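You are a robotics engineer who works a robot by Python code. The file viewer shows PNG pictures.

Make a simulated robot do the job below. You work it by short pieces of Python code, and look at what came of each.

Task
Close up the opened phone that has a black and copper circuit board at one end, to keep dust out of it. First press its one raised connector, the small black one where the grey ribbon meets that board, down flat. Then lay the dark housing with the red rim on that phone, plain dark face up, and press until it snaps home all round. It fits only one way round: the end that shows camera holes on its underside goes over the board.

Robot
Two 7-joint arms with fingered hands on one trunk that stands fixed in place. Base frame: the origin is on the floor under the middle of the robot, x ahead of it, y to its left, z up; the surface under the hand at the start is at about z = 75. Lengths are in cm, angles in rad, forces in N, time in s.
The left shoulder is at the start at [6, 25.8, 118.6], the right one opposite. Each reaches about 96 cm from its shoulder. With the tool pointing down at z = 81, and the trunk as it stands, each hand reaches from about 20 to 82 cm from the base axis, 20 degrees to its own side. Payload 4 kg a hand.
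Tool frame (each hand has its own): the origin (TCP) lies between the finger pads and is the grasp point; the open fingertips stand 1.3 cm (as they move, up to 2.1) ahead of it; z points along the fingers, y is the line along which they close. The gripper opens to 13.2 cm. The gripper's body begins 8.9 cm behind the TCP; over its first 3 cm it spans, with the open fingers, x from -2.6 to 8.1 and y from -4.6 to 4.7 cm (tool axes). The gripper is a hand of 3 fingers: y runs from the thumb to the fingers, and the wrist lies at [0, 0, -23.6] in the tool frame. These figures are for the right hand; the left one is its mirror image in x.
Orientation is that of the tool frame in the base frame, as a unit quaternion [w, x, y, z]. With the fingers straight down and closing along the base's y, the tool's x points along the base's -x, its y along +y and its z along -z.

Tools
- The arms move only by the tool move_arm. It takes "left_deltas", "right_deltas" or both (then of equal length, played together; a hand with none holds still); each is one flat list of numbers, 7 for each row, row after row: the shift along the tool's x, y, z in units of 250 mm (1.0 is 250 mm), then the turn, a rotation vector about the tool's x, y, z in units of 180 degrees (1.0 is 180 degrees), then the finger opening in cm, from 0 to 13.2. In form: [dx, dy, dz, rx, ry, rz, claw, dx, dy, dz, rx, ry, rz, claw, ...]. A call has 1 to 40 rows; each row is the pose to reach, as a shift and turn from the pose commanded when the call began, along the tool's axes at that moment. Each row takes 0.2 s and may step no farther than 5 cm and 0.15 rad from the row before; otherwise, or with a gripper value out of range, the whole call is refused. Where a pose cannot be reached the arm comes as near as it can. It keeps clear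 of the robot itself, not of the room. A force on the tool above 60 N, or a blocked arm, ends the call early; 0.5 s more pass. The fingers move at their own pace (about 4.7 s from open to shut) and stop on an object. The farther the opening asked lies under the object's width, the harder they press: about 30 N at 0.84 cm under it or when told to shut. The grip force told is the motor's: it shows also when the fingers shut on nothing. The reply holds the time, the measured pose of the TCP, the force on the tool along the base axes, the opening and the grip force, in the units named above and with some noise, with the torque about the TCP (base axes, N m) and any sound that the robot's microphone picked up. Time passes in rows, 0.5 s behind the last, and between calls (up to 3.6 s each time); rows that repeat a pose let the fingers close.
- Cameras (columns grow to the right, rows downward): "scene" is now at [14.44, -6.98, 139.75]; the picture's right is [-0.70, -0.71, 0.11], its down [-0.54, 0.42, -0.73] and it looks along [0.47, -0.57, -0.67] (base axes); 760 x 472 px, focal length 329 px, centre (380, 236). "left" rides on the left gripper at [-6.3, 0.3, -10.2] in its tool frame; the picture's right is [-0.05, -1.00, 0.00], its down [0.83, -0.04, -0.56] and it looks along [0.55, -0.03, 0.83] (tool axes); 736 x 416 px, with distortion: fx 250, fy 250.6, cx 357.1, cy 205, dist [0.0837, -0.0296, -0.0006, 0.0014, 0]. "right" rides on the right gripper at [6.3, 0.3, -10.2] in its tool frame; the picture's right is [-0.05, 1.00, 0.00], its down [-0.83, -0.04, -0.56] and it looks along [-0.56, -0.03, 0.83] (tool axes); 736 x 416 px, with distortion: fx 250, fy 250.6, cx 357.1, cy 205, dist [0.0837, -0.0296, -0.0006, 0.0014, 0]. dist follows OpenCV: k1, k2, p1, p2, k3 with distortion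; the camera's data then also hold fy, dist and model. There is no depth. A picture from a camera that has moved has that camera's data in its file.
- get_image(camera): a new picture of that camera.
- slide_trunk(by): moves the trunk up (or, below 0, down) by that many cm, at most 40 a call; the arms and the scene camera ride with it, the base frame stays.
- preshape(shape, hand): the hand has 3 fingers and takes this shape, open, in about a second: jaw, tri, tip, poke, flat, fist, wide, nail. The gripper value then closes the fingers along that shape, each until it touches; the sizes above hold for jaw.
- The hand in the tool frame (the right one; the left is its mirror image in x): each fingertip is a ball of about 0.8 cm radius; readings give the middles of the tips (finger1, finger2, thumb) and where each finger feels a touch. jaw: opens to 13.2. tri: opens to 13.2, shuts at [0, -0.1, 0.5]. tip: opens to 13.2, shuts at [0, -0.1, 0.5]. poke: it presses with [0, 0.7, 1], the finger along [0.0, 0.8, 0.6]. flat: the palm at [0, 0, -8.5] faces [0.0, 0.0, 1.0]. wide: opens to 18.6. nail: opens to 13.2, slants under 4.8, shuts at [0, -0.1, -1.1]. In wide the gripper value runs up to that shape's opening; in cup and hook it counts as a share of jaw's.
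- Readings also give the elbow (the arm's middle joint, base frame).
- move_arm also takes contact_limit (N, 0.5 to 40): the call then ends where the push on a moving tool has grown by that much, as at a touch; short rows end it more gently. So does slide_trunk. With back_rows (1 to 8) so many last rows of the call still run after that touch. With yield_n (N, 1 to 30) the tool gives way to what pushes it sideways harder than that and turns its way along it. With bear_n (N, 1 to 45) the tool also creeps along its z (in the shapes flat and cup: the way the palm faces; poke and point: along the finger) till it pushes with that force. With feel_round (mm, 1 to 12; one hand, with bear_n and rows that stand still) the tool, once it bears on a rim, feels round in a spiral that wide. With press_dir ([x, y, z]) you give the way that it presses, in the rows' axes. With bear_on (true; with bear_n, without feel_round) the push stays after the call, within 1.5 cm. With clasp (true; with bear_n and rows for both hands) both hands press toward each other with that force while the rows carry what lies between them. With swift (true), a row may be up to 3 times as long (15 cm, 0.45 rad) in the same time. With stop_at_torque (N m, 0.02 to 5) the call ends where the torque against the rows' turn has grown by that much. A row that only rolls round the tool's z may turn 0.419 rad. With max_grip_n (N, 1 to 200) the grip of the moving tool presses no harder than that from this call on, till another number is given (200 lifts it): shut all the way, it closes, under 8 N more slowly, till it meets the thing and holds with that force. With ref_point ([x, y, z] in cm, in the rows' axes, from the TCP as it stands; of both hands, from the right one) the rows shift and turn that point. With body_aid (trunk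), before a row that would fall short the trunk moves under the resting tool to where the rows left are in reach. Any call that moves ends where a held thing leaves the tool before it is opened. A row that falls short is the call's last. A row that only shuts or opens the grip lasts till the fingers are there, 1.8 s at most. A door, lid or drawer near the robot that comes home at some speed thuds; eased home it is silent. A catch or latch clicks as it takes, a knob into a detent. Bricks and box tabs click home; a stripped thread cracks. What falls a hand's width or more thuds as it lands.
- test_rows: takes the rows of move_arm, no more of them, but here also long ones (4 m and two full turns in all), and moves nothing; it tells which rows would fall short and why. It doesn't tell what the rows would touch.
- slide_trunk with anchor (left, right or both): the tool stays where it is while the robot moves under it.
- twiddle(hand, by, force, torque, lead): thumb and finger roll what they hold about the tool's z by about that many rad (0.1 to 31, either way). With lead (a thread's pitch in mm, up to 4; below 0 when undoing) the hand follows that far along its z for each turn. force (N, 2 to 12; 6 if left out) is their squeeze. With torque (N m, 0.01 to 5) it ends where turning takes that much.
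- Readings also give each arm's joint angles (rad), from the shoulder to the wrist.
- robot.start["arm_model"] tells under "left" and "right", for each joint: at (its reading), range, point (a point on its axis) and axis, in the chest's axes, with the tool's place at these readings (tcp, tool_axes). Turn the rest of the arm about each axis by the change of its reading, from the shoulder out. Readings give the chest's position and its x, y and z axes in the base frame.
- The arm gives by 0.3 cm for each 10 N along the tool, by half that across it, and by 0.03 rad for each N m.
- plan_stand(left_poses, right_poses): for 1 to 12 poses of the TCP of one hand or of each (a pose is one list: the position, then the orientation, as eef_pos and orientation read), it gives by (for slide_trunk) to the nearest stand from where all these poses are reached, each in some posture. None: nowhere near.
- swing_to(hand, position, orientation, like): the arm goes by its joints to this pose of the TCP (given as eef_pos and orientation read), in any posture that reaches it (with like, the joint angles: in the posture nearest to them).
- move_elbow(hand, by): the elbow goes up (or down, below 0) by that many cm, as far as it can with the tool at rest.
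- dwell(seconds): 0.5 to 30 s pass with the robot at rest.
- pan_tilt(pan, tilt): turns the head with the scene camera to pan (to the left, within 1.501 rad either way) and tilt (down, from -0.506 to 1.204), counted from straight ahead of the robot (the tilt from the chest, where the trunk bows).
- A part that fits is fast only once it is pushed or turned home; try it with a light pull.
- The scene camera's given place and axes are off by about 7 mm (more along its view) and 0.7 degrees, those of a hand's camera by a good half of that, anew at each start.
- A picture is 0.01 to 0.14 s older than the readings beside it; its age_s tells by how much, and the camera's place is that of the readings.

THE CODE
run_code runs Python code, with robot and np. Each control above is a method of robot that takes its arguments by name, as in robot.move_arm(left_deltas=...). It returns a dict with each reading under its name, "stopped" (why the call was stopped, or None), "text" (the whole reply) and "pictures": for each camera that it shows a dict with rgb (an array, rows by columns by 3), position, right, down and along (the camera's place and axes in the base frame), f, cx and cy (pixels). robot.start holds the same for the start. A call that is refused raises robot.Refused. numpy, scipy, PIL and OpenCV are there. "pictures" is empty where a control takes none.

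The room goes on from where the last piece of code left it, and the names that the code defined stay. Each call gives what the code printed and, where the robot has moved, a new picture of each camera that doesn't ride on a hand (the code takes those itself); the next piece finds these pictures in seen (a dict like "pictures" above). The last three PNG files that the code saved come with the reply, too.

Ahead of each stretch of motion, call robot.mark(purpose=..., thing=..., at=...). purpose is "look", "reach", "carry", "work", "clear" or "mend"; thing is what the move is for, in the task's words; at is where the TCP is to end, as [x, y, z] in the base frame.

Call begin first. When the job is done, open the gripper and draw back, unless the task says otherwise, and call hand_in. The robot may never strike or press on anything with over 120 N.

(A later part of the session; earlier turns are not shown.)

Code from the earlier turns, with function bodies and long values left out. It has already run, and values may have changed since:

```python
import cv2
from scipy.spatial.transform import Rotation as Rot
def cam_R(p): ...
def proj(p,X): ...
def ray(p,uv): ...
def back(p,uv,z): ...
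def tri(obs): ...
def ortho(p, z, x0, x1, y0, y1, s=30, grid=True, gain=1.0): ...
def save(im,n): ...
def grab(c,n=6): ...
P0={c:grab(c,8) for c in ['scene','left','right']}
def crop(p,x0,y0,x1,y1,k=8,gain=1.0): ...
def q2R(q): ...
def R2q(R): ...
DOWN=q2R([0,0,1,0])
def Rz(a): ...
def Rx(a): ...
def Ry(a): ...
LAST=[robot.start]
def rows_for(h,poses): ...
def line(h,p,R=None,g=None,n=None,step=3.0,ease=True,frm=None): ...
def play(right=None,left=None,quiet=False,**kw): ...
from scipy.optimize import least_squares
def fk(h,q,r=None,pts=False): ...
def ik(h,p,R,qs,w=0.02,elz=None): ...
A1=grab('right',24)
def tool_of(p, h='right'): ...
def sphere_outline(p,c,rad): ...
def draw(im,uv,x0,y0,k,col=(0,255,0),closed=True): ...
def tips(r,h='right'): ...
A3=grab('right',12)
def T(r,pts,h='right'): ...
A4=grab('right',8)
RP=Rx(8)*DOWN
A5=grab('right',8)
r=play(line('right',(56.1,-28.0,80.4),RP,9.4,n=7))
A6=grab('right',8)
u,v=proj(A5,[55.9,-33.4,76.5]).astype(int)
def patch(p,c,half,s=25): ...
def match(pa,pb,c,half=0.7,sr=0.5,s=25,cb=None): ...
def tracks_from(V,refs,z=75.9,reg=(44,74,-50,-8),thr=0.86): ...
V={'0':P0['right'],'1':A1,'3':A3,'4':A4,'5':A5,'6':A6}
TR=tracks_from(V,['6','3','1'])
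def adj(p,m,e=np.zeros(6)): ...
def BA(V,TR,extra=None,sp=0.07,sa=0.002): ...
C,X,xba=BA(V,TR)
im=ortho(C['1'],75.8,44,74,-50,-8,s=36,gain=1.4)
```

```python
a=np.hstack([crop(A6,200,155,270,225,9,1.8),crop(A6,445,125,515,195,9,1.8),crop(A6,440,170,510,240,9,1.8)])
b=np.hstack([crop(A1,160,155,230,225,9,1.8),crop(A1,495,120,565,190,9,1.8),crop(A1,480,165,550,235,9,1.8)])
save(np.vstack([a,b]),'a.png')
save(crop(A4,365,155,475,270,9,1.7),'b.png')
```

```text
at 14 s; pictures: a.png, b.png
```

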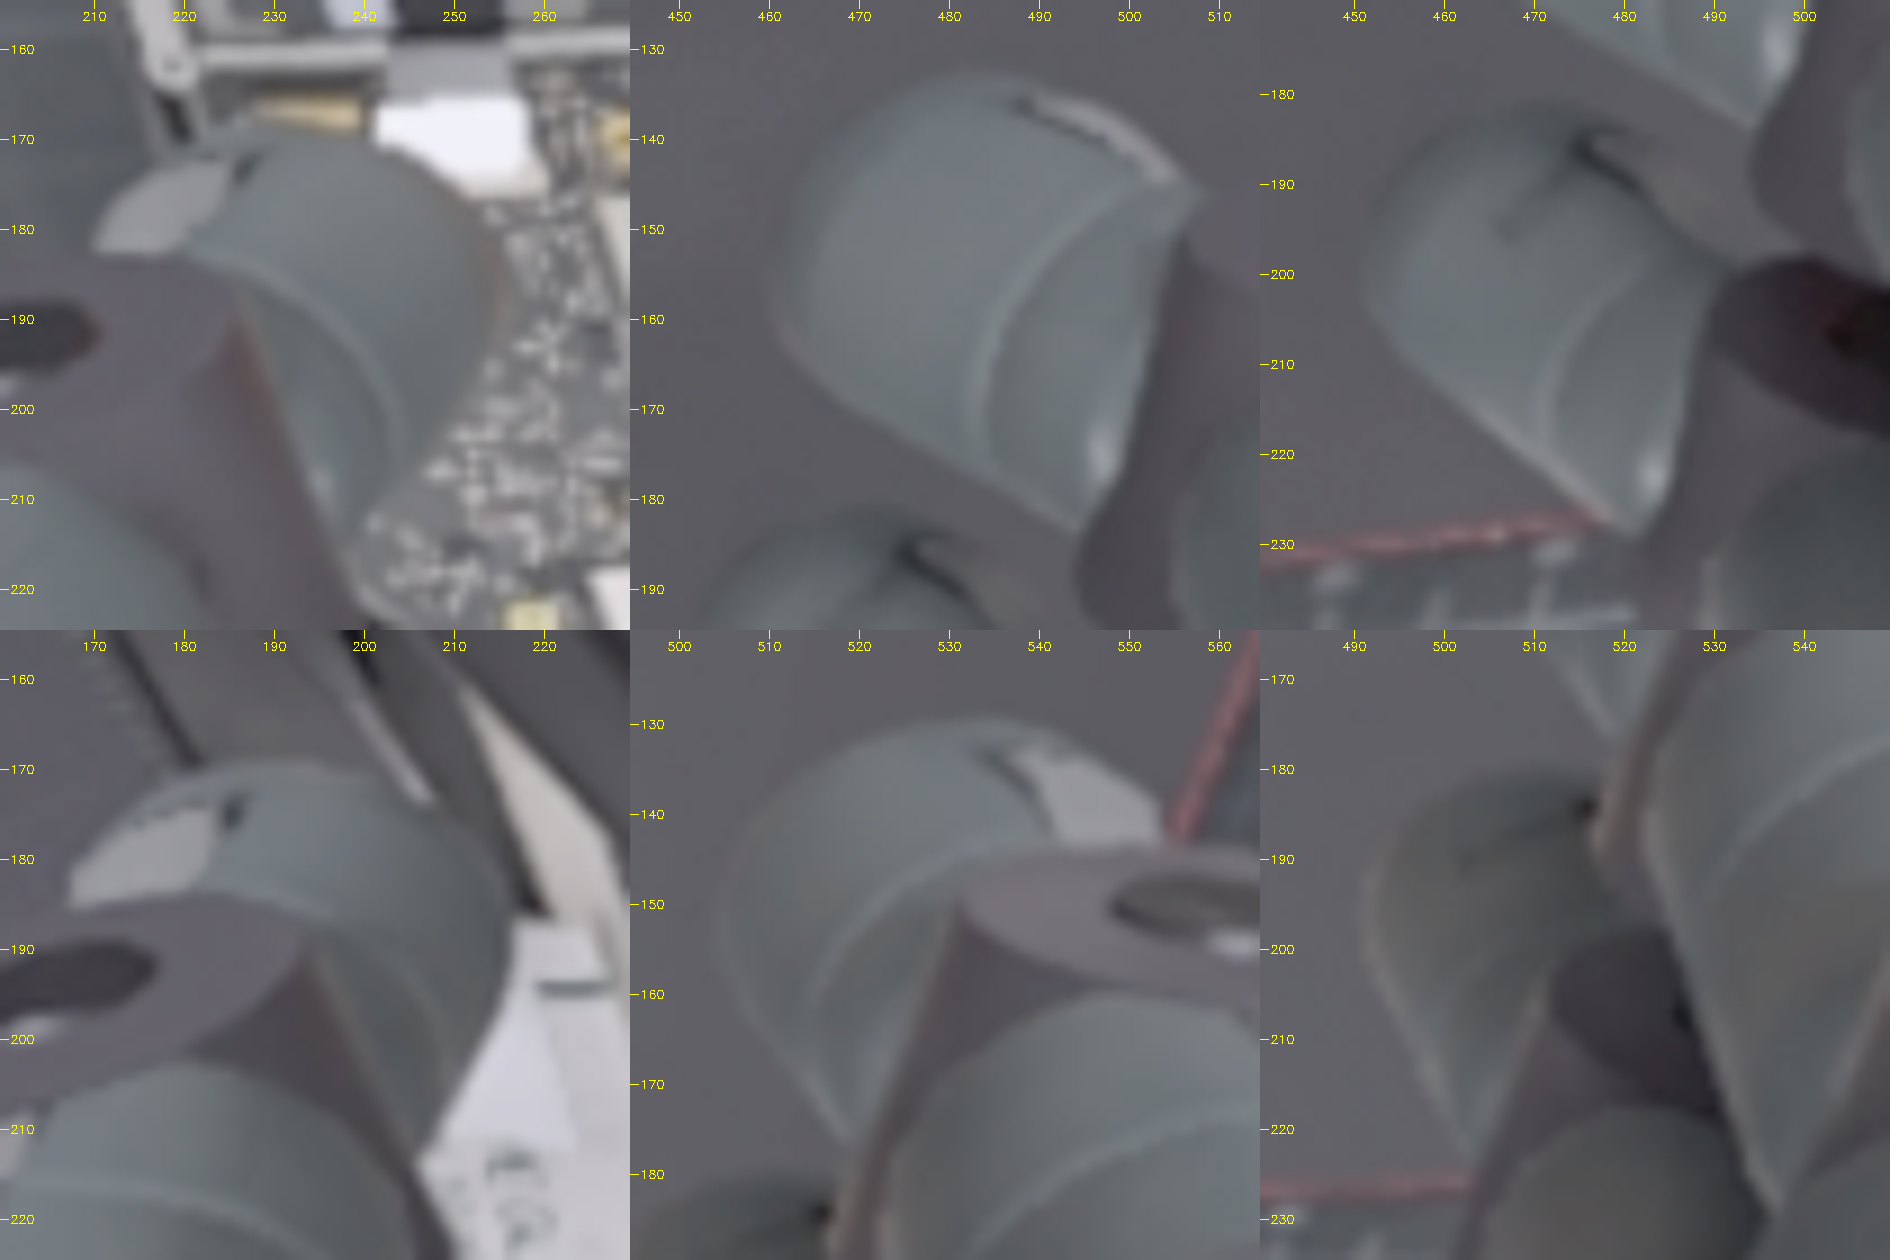

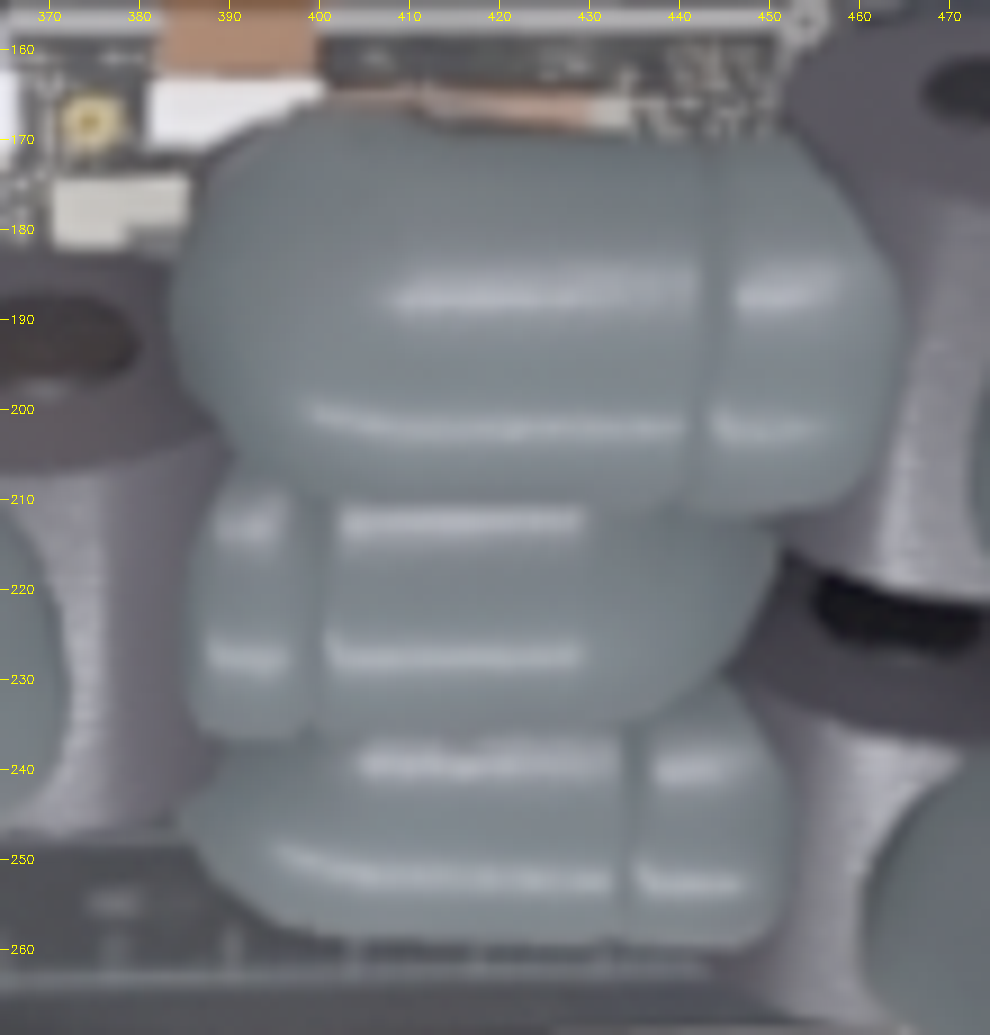

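```python
sil=[((0,-5.61,0.5),[(232,168.8),(240,170.3),(247,174),(252.5,180),(255.5,188)]),
((1.2,5.5,0.55),[(483,132.3),(472,135.5),(464.5,143),(460.5,152),(460.3,160)]),
((-1.2,5.44,0.52),[(471,181),(461,184),(454,191),(451,199),(452.5,205)]),
((0,-7.55,0.43),[(189,169),(200,171),(208,175),(214,181),(216.7,189)]),
((1.2,7.46,0.53),[(532,129.3),(520,132),(511,138),(505.5,146),(504,154)]),
((-1.2,7.4,0.5),[(511,180),(501,182.5),(494,188),(490.7,196)]),
((1.2,1.93,-2.22),[(405,166.5),(394,168.7),(386.5,176),(383.3,188)]),
((-1.2,1.87,-2.18),[(384,246),(389,253),(396,257.3),(404,258.7)]),
((0,2.72,-2.1),[(451,215),(446,227)])]
nom=dict(A6); nom.update(position=np.array([6.3,0.3,-10.2]),right=np.array([-0.0524,0.9986,0]),down=np.array([-0.830,-0.0435,-0.556]),along=np.array([-0.5555,-0.029,0.831]))
def fs(x,rot=np.zeros(3)):
    p=adj(nom,np.r_[x[:3],rot]); o=[]
    for c,uvs in sil:
        for uv in uvs: o.append(np.linalg.norm(np.cross(np.array(c)-p['position'],ray(p,uv)))-x[3])
    return np.array(o)
s=least_squares(fs,[0,0,0,.8],loss='soft_l1',f_scale=.05); print(s.x,adj(nom,np.r_[s.x[:3],0,0,0])['position'],s.fun.round(2))
msil=s.x[:3].copy()
matidx=[i for i,P_ in enumerate(X) if abs(P_[2]-76.38)<0.17 and 46<P_[0]<64 and (-43<P_[1]<-35.8 or -26.5<P_[1]<-25.2 or P_[1]>-15.5)]
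def extra(x,C,X):
    z=X[matidx,2]; return np.r_[(z-z.mean())/0.12,(x[:3]-msil)/[.05,.05,.1]]
C,X,xba=BA(V,TR,extra); print('mat',np.median(X[matidx,2]))
print('cap',tri([(C['3'],(357.1,170.7)),(C['5'],(257.2,158.1)),(C['1'],(348,172.2)),(C['0'],(486.4,209.7))]))
print('ring',tri([(C['3'],(333.2,172.3)),(C['5'],(233.9,161.9)),(C['1'],(330.4,173.9)),(C['0'],(475.8,210.4))]))
def tool_from_cam(c,m):
    n=adj(nom,m); R=cam_R(c).T@cam_R(n); return c['position']-R@n['position'],Rot.from_matrix(R)
tp,tR=tool_from_cam(C['6'],xba[:6]); print(tp,'thumb',tp+tR.apply([0,-5.61,.5]))
```

```text
[0.079 0.338 0.517 0.835] [ 5.728  0.349 -9.958] [ 0.08  0.   -0.05 -0.09 -0.08 -0.04 -0.03 -0.05 -0.03  0.03  0.03 -0.03 -0.07 -0.04 -0.05  0.17  0.1   0.06  0.04  0.01 -0.05 -0.01  0.02  0.05  0.08 -0.02
  0.    0.01  0.02 -0.09  0.    0.04  0.04  0.01 -0.   -0.02 -0.03  0.02  0.03]
mount [0.088 0.327 0.48 ] [ 0.005 -0.066 -0.245] sd [0.049 0.049 0.096 0.002 0.002 0.003]
0 [0.019 0.02  0.058] [ 0.032 -0.023  0.036] 119 0.14
1 [-0.017  0.059 -0.06 ] [ 0.054 -0.     0.01 ] 239 0.09
3 [-0.069 -0.024 -0.208] [0.052 0.03  0.02 ] 108 0.09
4 [-0.012  0.012  0.041] [-0.021 -0.036 -0.036] 112 0.08
5 [ 0.023 -0.007  0.049] [-0.097  0.045  0.043] 189 0.06
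6 [ 0.056 -0.06   0.12 ] [-0.041 -0.014 -0.05 ] 194 0.07
mat 76.07575411635176
cap (array([ 56.106, -33.389,  76.872]), [array([-0. , -0.4]), array([0.2, 0.2]), array([-0., -0.]), array([-0. ,  0.1])])
ring (array([ 56.328, -34.909,  76.597]), [array([0.1, 0.2]), array([-0.6,  0.2]), array([ 0.3, -0.1]), array([-0. , -0.1])])
[ 55.933 -27.892  80.534] thumb [ 55.943 -33.374  79.241]
at 14 s; pictures: none, as the robot has not moved
```

```python
robot.mark(purpose='work',thing='raised connector',at=[56.2,-28.0,78.1])
ps=[(np.array([56.2,-28.0,z]),RP,9.4) for z in [79.9,79.4,79.05,78.85,78.7,78.55,78.4,78.25,78.1]]
r=play(ps,contact_limit=10); rA7=r
A7=grab('right',8)
print(tips(r), tool_from_cam(adj(A7,xba[:6]),xba[:6])[0])
save(np.hstack([crop(A6,190,110,310,230,7,1.3),crop(A7,180,130,300,250,7,1.3)]),'a.png')
```

```text
t: 16.2
right_eef_pos: [56.21, -27.89, 78.53]
right_orientation: [0.001, -0.001, 0.998, 0.065]
right_contact_force: [-1.6, 0.6, 9.3]
right_wrist_torque: [-0.47, 0.06, -0.12]
right_grip_width: 9.34
right_gripper_force: 0.0
right_shape: jaw
right_fingertips: [[1.19, 5.5, 0.55], [-1.22, 5.44, 0.52], [-0.03, -5.67, 0.43]]
right_touch: [-, -, [0.05, -6.18, 1.27]]
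right_joint angles: [0.871, 0.853, -0.794, 1.503, -1.976, 1.538, 1.998]
right_elbow: [23.59, -49.86, 102.22]
right joints allow a turn about the tool's z of: [1.047, -5.061]
chest position: [2.41, -0.11, 119.2]
[[ 55.009 -22.367  78.696]
 [ 57.419 -22.426  78.723]
 [ 56.253 -33.456  77.368]] [ 56.1   -27.873  78.567]
at 16 s; pictures: scene, a.png
```

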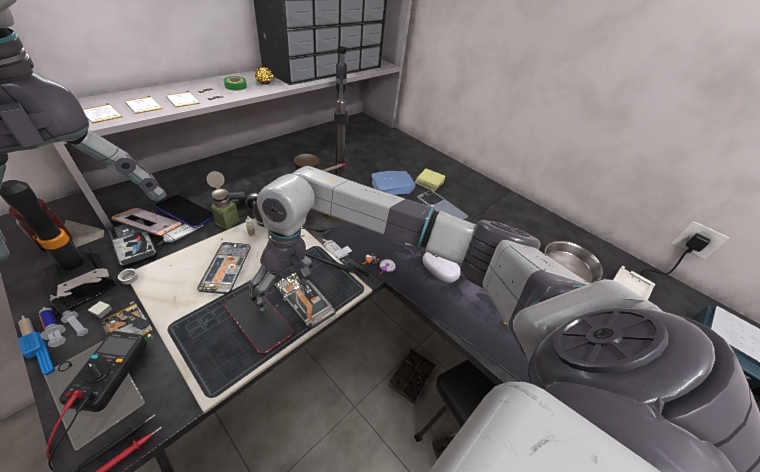

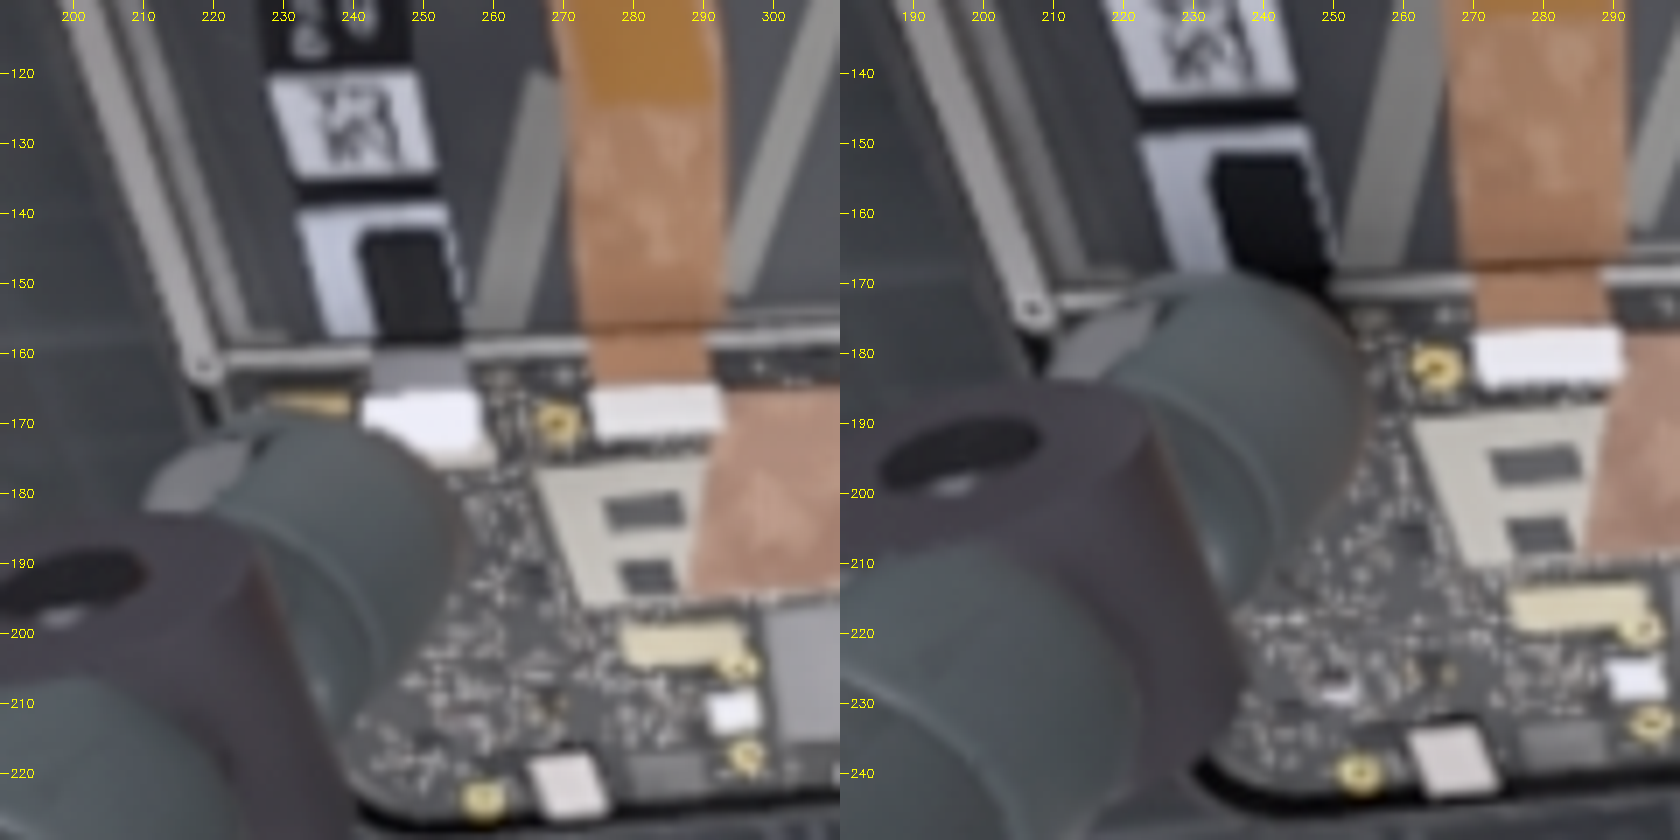

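```python
print(rA7['text']); print(rA7.keys())
```

```text
t: 16.2
left_eef_pos: [56.12, -5.75, 111.75]
left_orientation: [0.0, -0.001, 1.0, 0.001]
left_contact_force: [0.4, 0.5, 0.3]
left_wrist_torque: [-0.01, 0.03, -0.03]
left_grip_width: 13.18
left_gripper_force: 0.0
left_shape: jaw
left_fingertips: [[-1.13, 7.36, 0.53], [1.14, 7.39, 0.45], [-0.02, -7.53, 0.33]]
left_joint angles: [1.719, 0.082, -1.127, 1.478, 1.524, -2.012, 2.958]
left_elbow: [39.73, 25.62, 119.95]
right_eef_pos: [56.21, -27.89, 78.53]
right_orientation: [0.001, -0.001, 0.998, 0.065]
right_contact_force: [-1.6, 0.6, 9.3]
right_wrist_torque: [-0.47, 0.06, -0.12]
right_grip_width: 9.34
right_gripper_force: 0.0
right_shape: jaw
right_fingertips: [[1.19, 5.5, 0.55], [-1.22, 5.44, 0.52], [-0.03, -5.67, 0.43]]
right_touch: [-, -, [0.05, -6.18, 1.27]]
right_joint angles: [0.871, 0.853, -0.794, 1.503, -1.976, 1.538, 1.998]
right_elbow: [23.59, -49.86, 102.22]
right joints allow a turn about the tool's z of: [1.047, -5.061]
trunk travel left (down, up): [-21.9, 24.2]
chest position: [2.41, -0.11, 119.2]
chest axes: [[0.9882, 0.0002, -0.1529], [0.0, 1.0, 0.0011], [0.1529, -0.0011, 0.9882]]
head pan, tilt: [-0.787, 0.634]
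dict_keys(['stopped', 'text', 't', 'left_eef_pos', 'left_orientation', 'left_contact_force', 'left_wrist_torque', 'left_grip_width', 'left_gripper_force', 'left_shape', 'left_fingertips', 'left_joint angles', 'left_elbow', 'right_eef_pos', 'right_orientation', 'right_contact_force', 'right_wrist_torque', 'right_grip_width', 'right_gripper_force', 'right_shape', 'right_fingertips', 'right_touch', 'right_joint angles', 'right_elbow', "right joints allow a turn about the tool's z of", 'trunk travel left (down, up)', 'chest position', 'chest axes', 'head pan, tilt', 'pictures'])
at 16 s; pictures: none, as the robot has not moved
```

```python
robot.mark(purpose='work',thing='raised connector',at=[56.2,-28.0,77.7])
ps=[(np.array([56.2,-28.0,z]),RP,9.4) for z in [78.0,77.9,77.8,77.7]]
r=play(ps,contact_limit=11); rA8=r
A8=grab('right',8); L8=grab('left',8)
print(r['stopped'],tips(r), tool_from_cam(adj(A8,xba[:6]),xba[:6])[0])
save(np.hstack([crop(A7,190,130,290,230,8,1.5),crop(A8,190,130,290,230,8,1.5)]),'a.png')
```

```text
t: 17.3
right_eef_pos: [56.23, -27.86, 78.5]
right_orientation: [0.003, 0.0, 0.998, 0.06]
right_contact_force: [-0.6, 1.1, 17.4]
right_wrist_torque: [-0.95, 0.03, -0.04]
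right_grip_width: 9.34
right_gripper_force: 0.1
right_shape: jaw
right_fingertips: [[1.19, 5.5, 0.55], [-1.22, 5.44, 0.52], [-0.03, -5.67, 0.43]]
right_touch: [-, -, [-0.02, -6.17, 1.27]]
right_joint angles: [0.874, 0.85, -0.798, 1.504, -1.986, 1.539, 2.005]
right_elbow: [23.49, -49.9, 102.39]
right joints allow a turn about the tool's z of: [1.047, -5.061]
chest position: [2.36, -0.08, 119.26]
None [[ 55.041 -22.333  78.606]
 [ 57.451 -22.397  78.643]
 [ 56.265 -33.438  77.394]] [ 56.246 -28.     78.56 ]
at 17 s; pictures: scene, a.png
```

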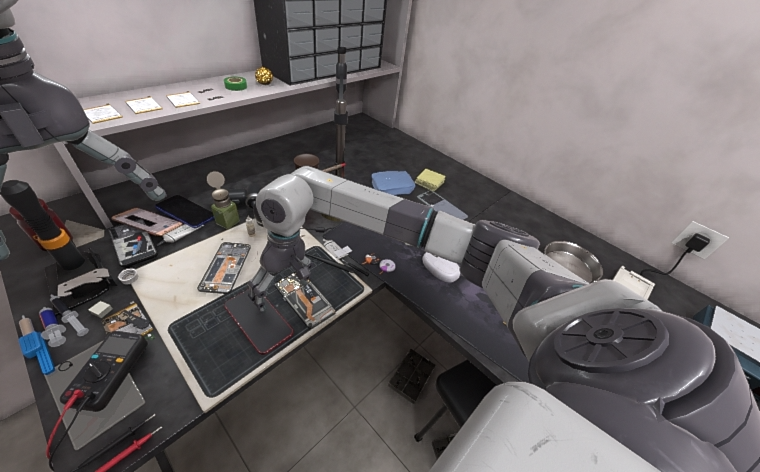

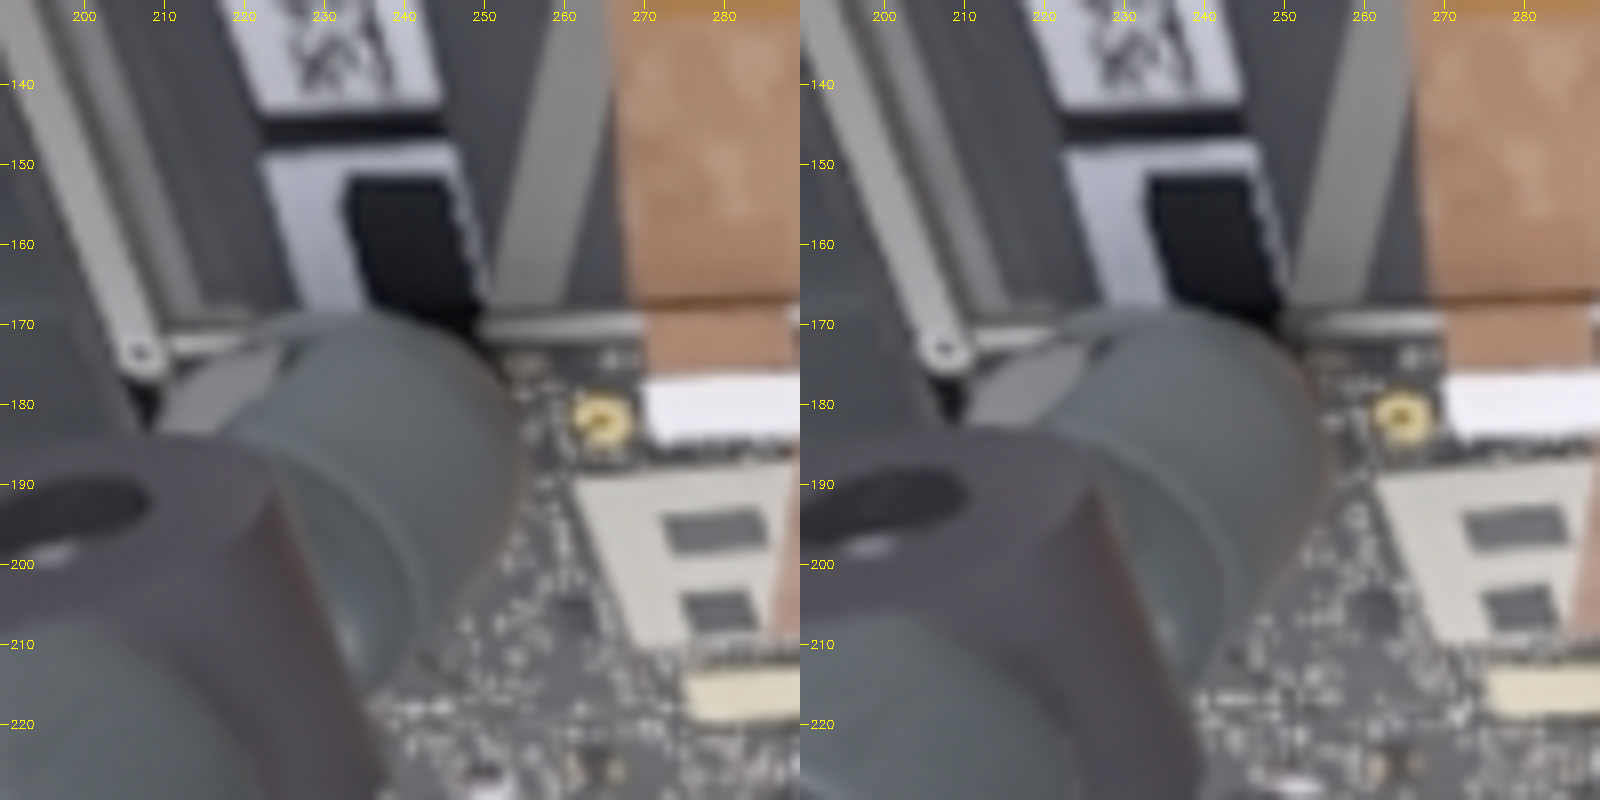

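```python
robot.mark(purpose='clear',thing='raised connector',at=[56.1,-28.0,81.5])
r=play(line('right',(56.1,-28.0,81.5),RP,9.4,n=4)); rA9=r
A9=grab('right',12); L9=grab('left',12)
M=xba[:6].copy(); C9=adj(A9,M)
save(np.hstack([ortho(p,76.6,53.5,58.5,-36,-30.5,s=110,gain=1.4) for p in (C['5'],C9,C['4'])]),'a.png')
u,v=proj(C9,[56.1,-33.4,76.6]).astype(int)
save(np.hstack([crop(A5,222,120,302,185,12,1.4),crop(A9,u-35,v-37,u+45,v+28,12,1.4)]),'b.png')
```

```text
t: 18.5
right_eef_pos: [56.11, -28.05, 81.56]
right_orientation: [-0.001, 0.0, 0.997, 0.072]
right_contact_force: [-0.2, -0.1, -0.3]
right_wrist_torque: [-0.02, 0.05, -0.03]
right_grip_width: 9.37
right_gripper_force: 0.1
right_shape: jaw
right_fingertips: [[1.19, 5.5, 0.55], [-1.22, 5.44, 0.52], [-0.03, -5.67, 0.43]]
right_joint angles: [0.895, 0.876, -0.773, 1.546, -1.939, 1.588, 2.018]
right_elbow: [23.37, -50.3, 103.43]
right joints allow a turn about the tool's z of: [1.047, -5.061]
chest position: [2.69, -0.2, 119.11]
at 19 s; pictures: scene, a.png, b.png
```

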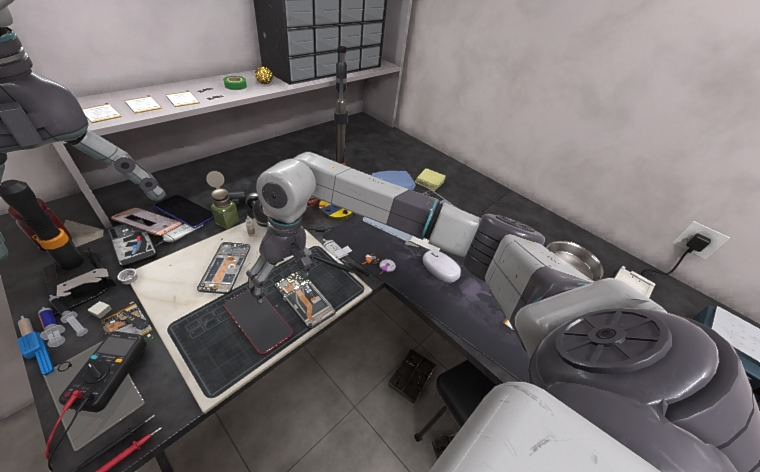

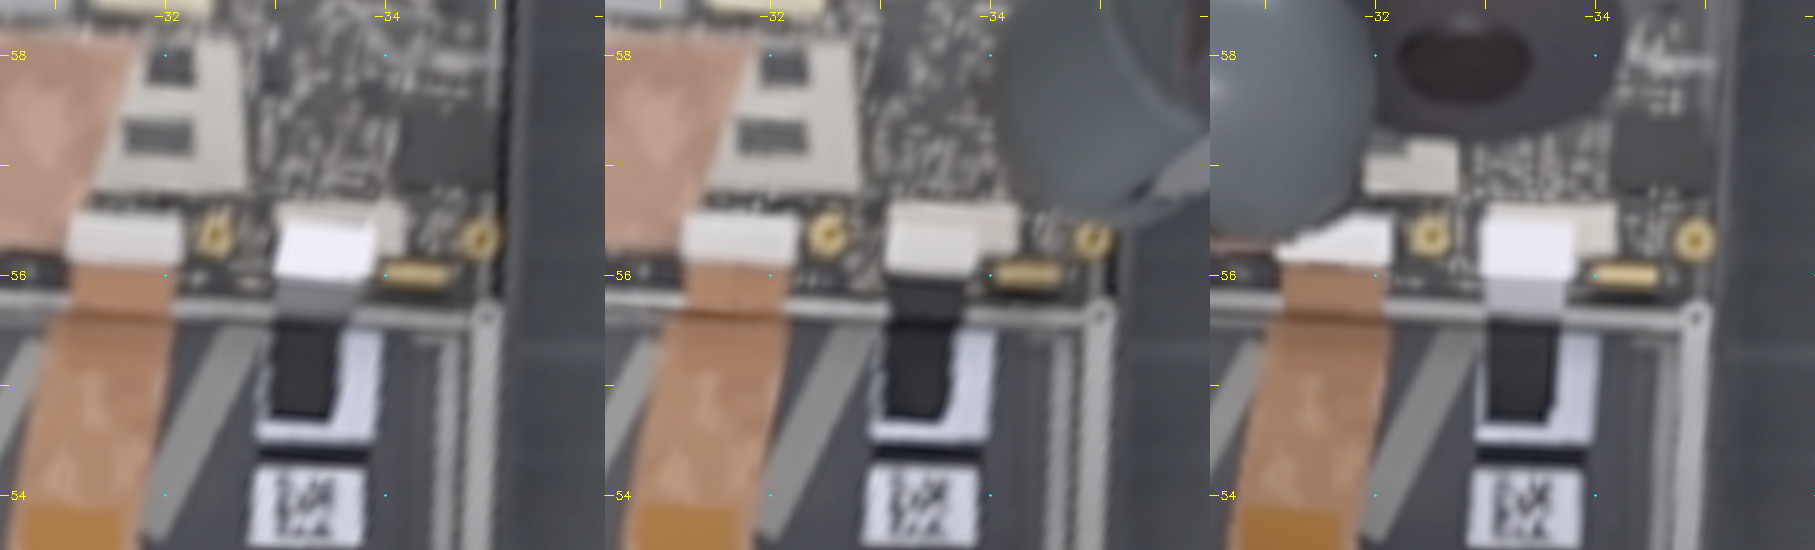

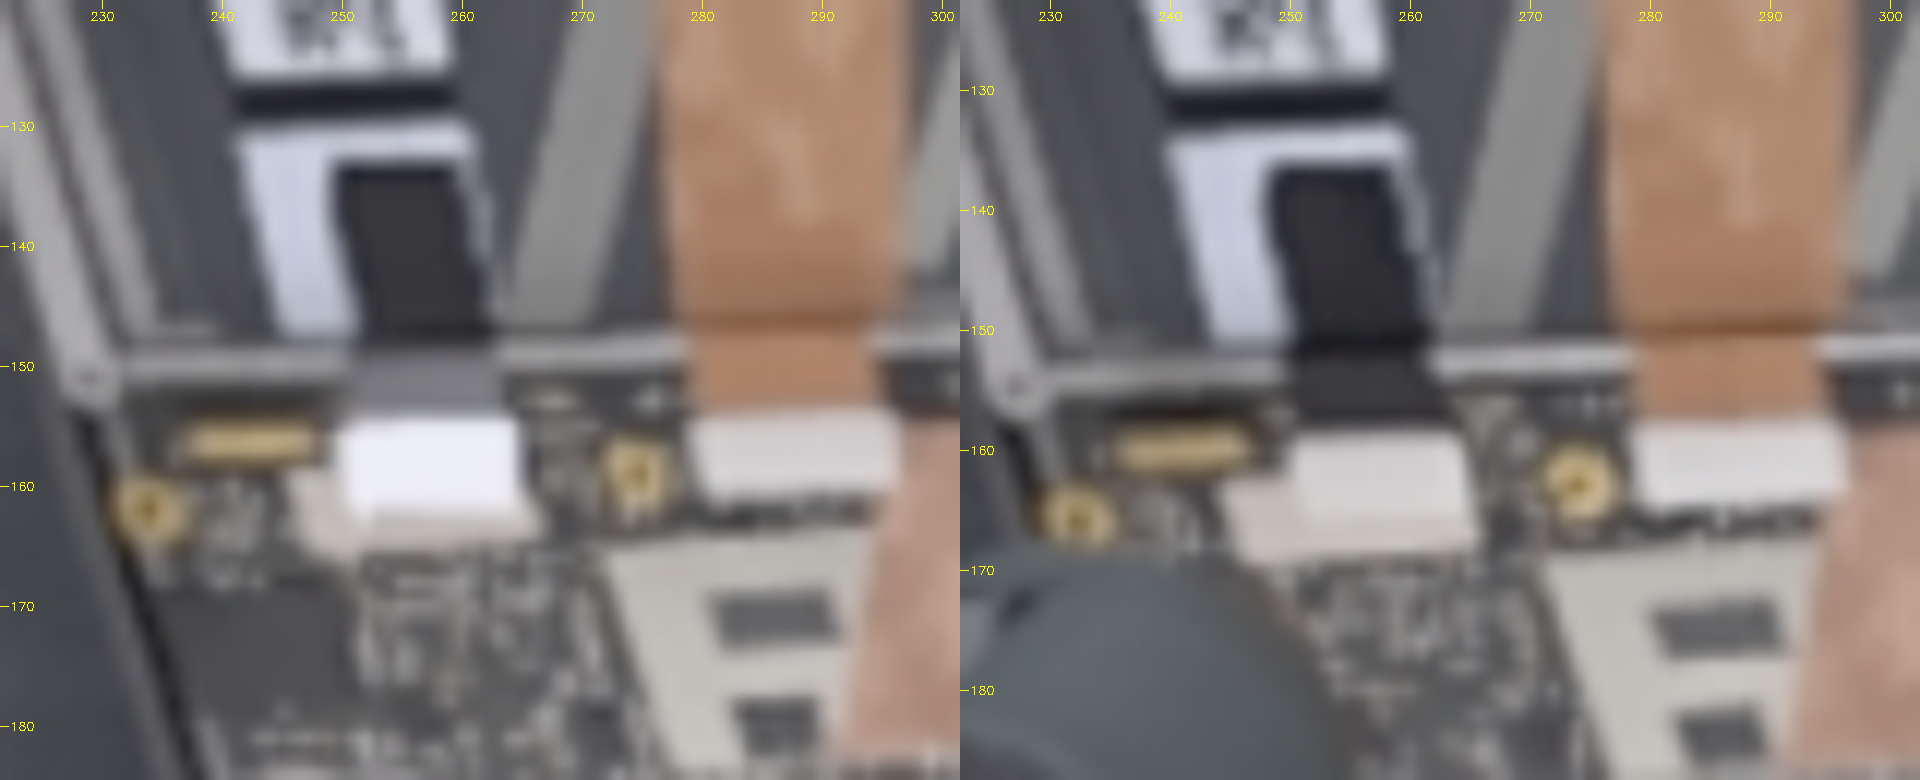

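```python
def sample(p,Xs):
    uv=proj(p,Xs).astype(np.float32); return cv2.remap(p['rgb'].astype(np.float32),uv[...,0],uv[...,1],cv2.INTER_CUBIC)
def redspan(p,a,b,tang,w=0.6):
    t=np.linspace(0,1,200); a=np.array(a,float); b=np.array(b,float)
    Xs=a+(b-a)*t[None,:,None]+np.linspace(-w,w,15)[:,None,None]*np.array(tang)
    im=sample(p,Xs).mean(0); red=im[:,0]-im[:,1]; red-=np.median(red); i=np.where(red>red.max()/2)[0]
    return (a+(b-a)*t[i[0]])[:2],(a+(b-a)*t[i[-1]])[:2],round(float(red.max()))
for k in ['1','3','4','5','6']:
    p=C[k]
    print(k,p['position'],'R',redspan(p,(52,-26.5,76.8),(52,-23.5,76.8),(1,0,0)),'L',redspan(p,(52,-18.5,76.8),(52,-16,76.8),(1,0,0)))
save(ortho(C['1'],76.8,44,64,-37,-16,s=60,gain=1.4),'a.png')
save(ortho(C9,76.6,48,65,-37,-16,s=60,gain=1.4),'b.png')
```

```text
1 [ 46.655 -32.12   96.152] R (array([ 52.   , -25.053]), array([ 52.   , -24.736]), 57) L (array([ 52.   , -17.432]), array([ 52.   , -17.219]), 23)
3 [ 49.323 -33.023  90.982] R (array([ 52.   , -25.098]), array([ 52.   , -24.766]), 63) L (array([ 52.   , -17.432]), array([ 52.   , -17.269]), 23)
4 [ 50.299 -33.157  89.332] R (array([ 52.   , -25.068]), array([ 52.   , -24.781]), 59) L (array([ 52.   , -17.445]), array([ 52.   , -17.281]), 12)
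5 [ 50.205 -29.086  92.042] R (array([ 52.   , -24.977]), array([ 52.   , -24.751]), 58) L (array([ 52.  , -17.42]), array([ 52.   , -17.231]), 26)
6 [ 50.188 -28.969  90.473] R (array([ 52.   , -24.992]), array([ 52.   , -24.751]), 64) L (array([ 52.  , -17.42]), array([ 52.   , -17.244]), 24)
at 19 s; pictures: a.png, b.png
```

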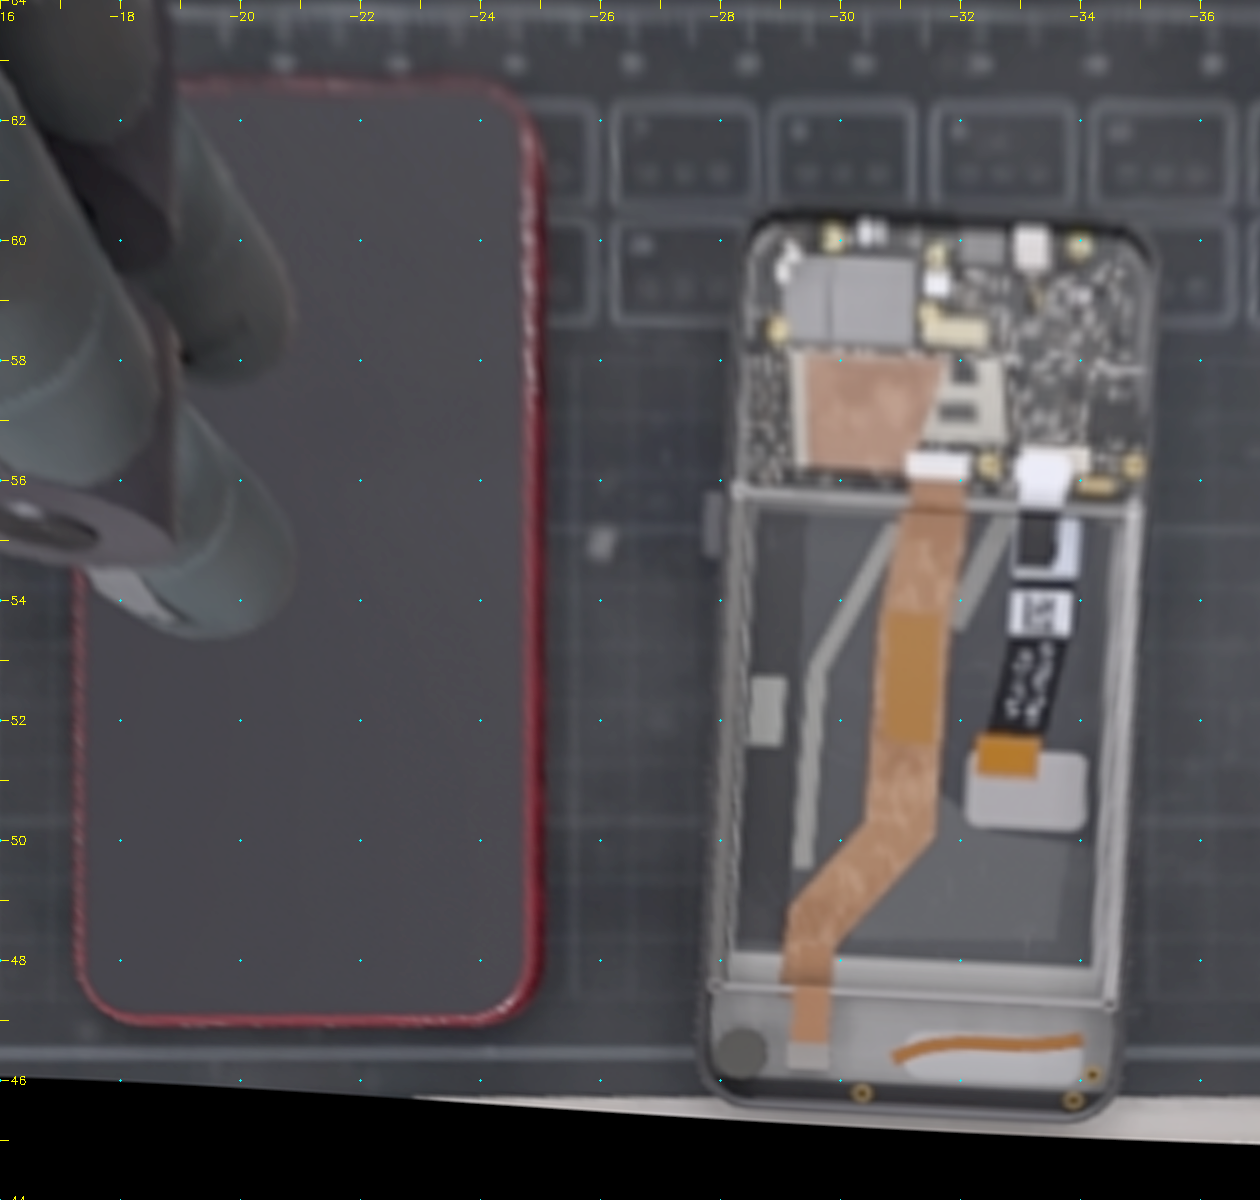

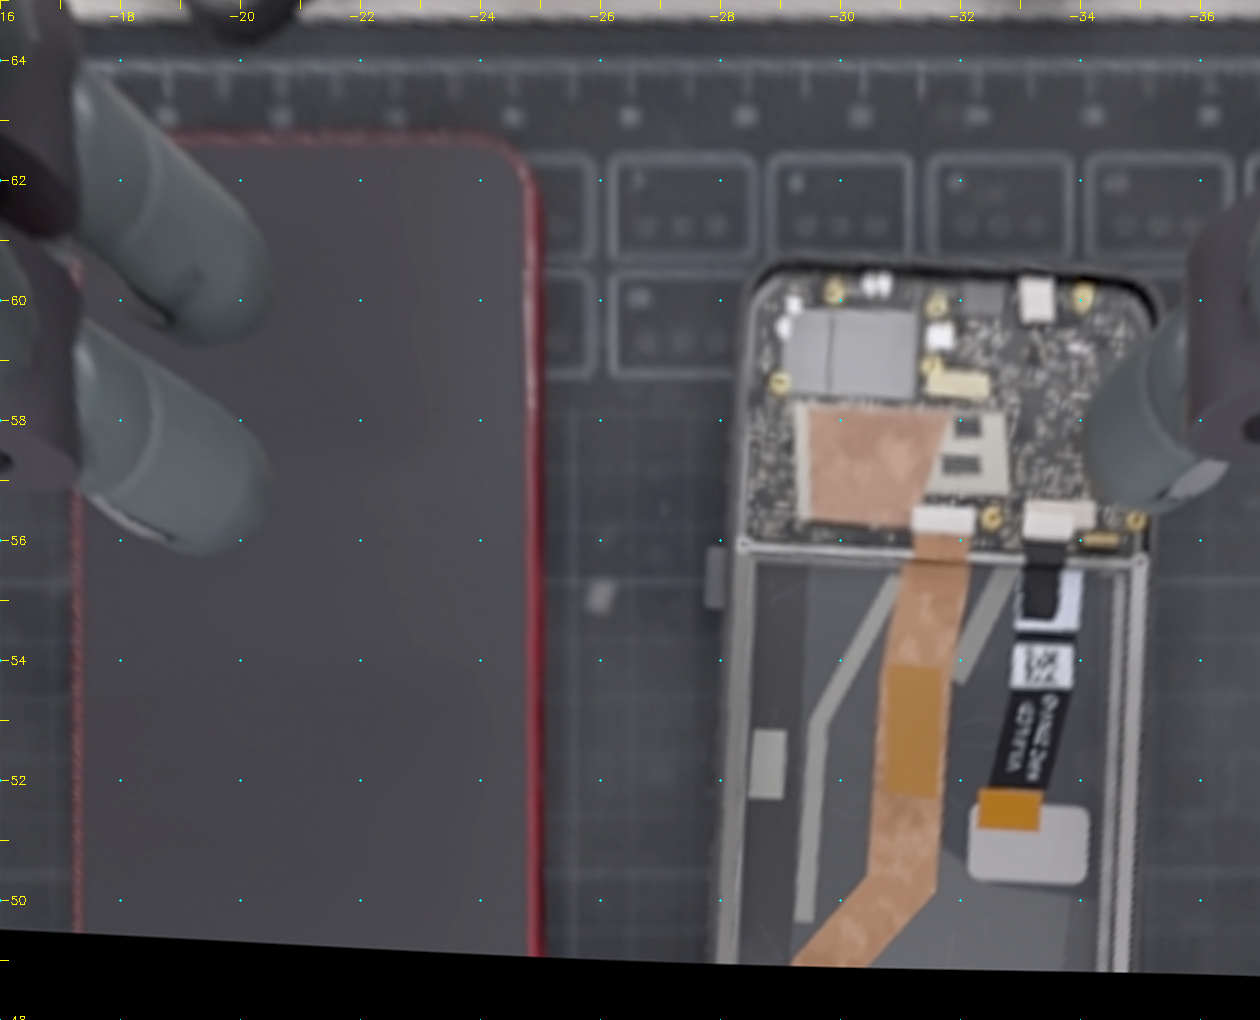

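```python
robot.mark(purpose='reach',thing='dark housing with the red rim',at=[54.8,-21.0,77.3])
ps=line('right',(54.85,-21.0,80.6),DOWN,8.7,n=6)
ps=[(p+np.array([0,0,dz]),R,g) for (p,R,g),dz in zip(ps,[0,0,0,0,-0.2,-0.8])]+[(np.array([54.85,-21.0,79.0]),DOWN,8.7)]
r=play(ps); rB1=r
B1=grab('right',10); CB1=adj(B1,M)
print(tips(r),tool_from_cam(CB1,M)[0])
save(crop(B1,0,0,736,416,2,1.3),'a.png')
save(ortho(CB1,76.75,47,65,-37,-14,s=50,gain=1.4),'b.png')
for x in (50.5,53):
    print(redspan(CB1,(x,-26.5,76.75),(x,-23.5,76.75),(1,0,0)),redspan(CB1,(x,-18.5,76.75),(x,-16,76.75),(1,0,0)))
print(redspan(CB1,(61,-21,76.75),(64,-21,76.75),(0,1,0)))
```

```text
t: 20.3
right_eef_pos: [54.71, -21.07, 78.99]
right_orientation: [-0.001, -0.001, 1.0, -0.001]
right_contact_force: [-0.8, -0.3, -0.5]
right_wrist_torque: [-0.01, 0.04, -0.01]
right_grip_width: 8.57
right_gripper_force: 0.1
right_shape: jaw
right_fingertips: [[1.22, 5.03, 0.49], [-1.19, 5.08, 0.44], [-0.06, -5.27, 0.53]]
right_joint angles: [0.951, 0.719, -0.901, 1.585, -2.128, 1.665, 2.213]
right_elbow: [26.76, -46.63, 101.31]
right joints allow a turn about the tool's z of: [1.222, -5.236]
chest position: [2.69, -0.16, 119.11]
[[ 53.479 -16.043  78.492]
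 [ 55.889 -15.989  78.537]
 [ 54.779 -26.341  78.47 ]] [ 54.593 -21.01   79.109]
(array([ 50.5  , -24.827]), array([ 50.5  , -24.676]), 46) (array([ 50.5  , -17.307]), array([ 50.5  , -17.168]), 47)
(array([ 53.   , -24.842]), array([ 53.   , -24.676]), 42) (array([ 53.   , -17.307]), array([ 53.   , -17.156]), 41)
(array([ 62.432, -21.   ]), array([ 62.734, -21.   ]), 9)
at 20 s; pictures: scene, a.png, b.png
```

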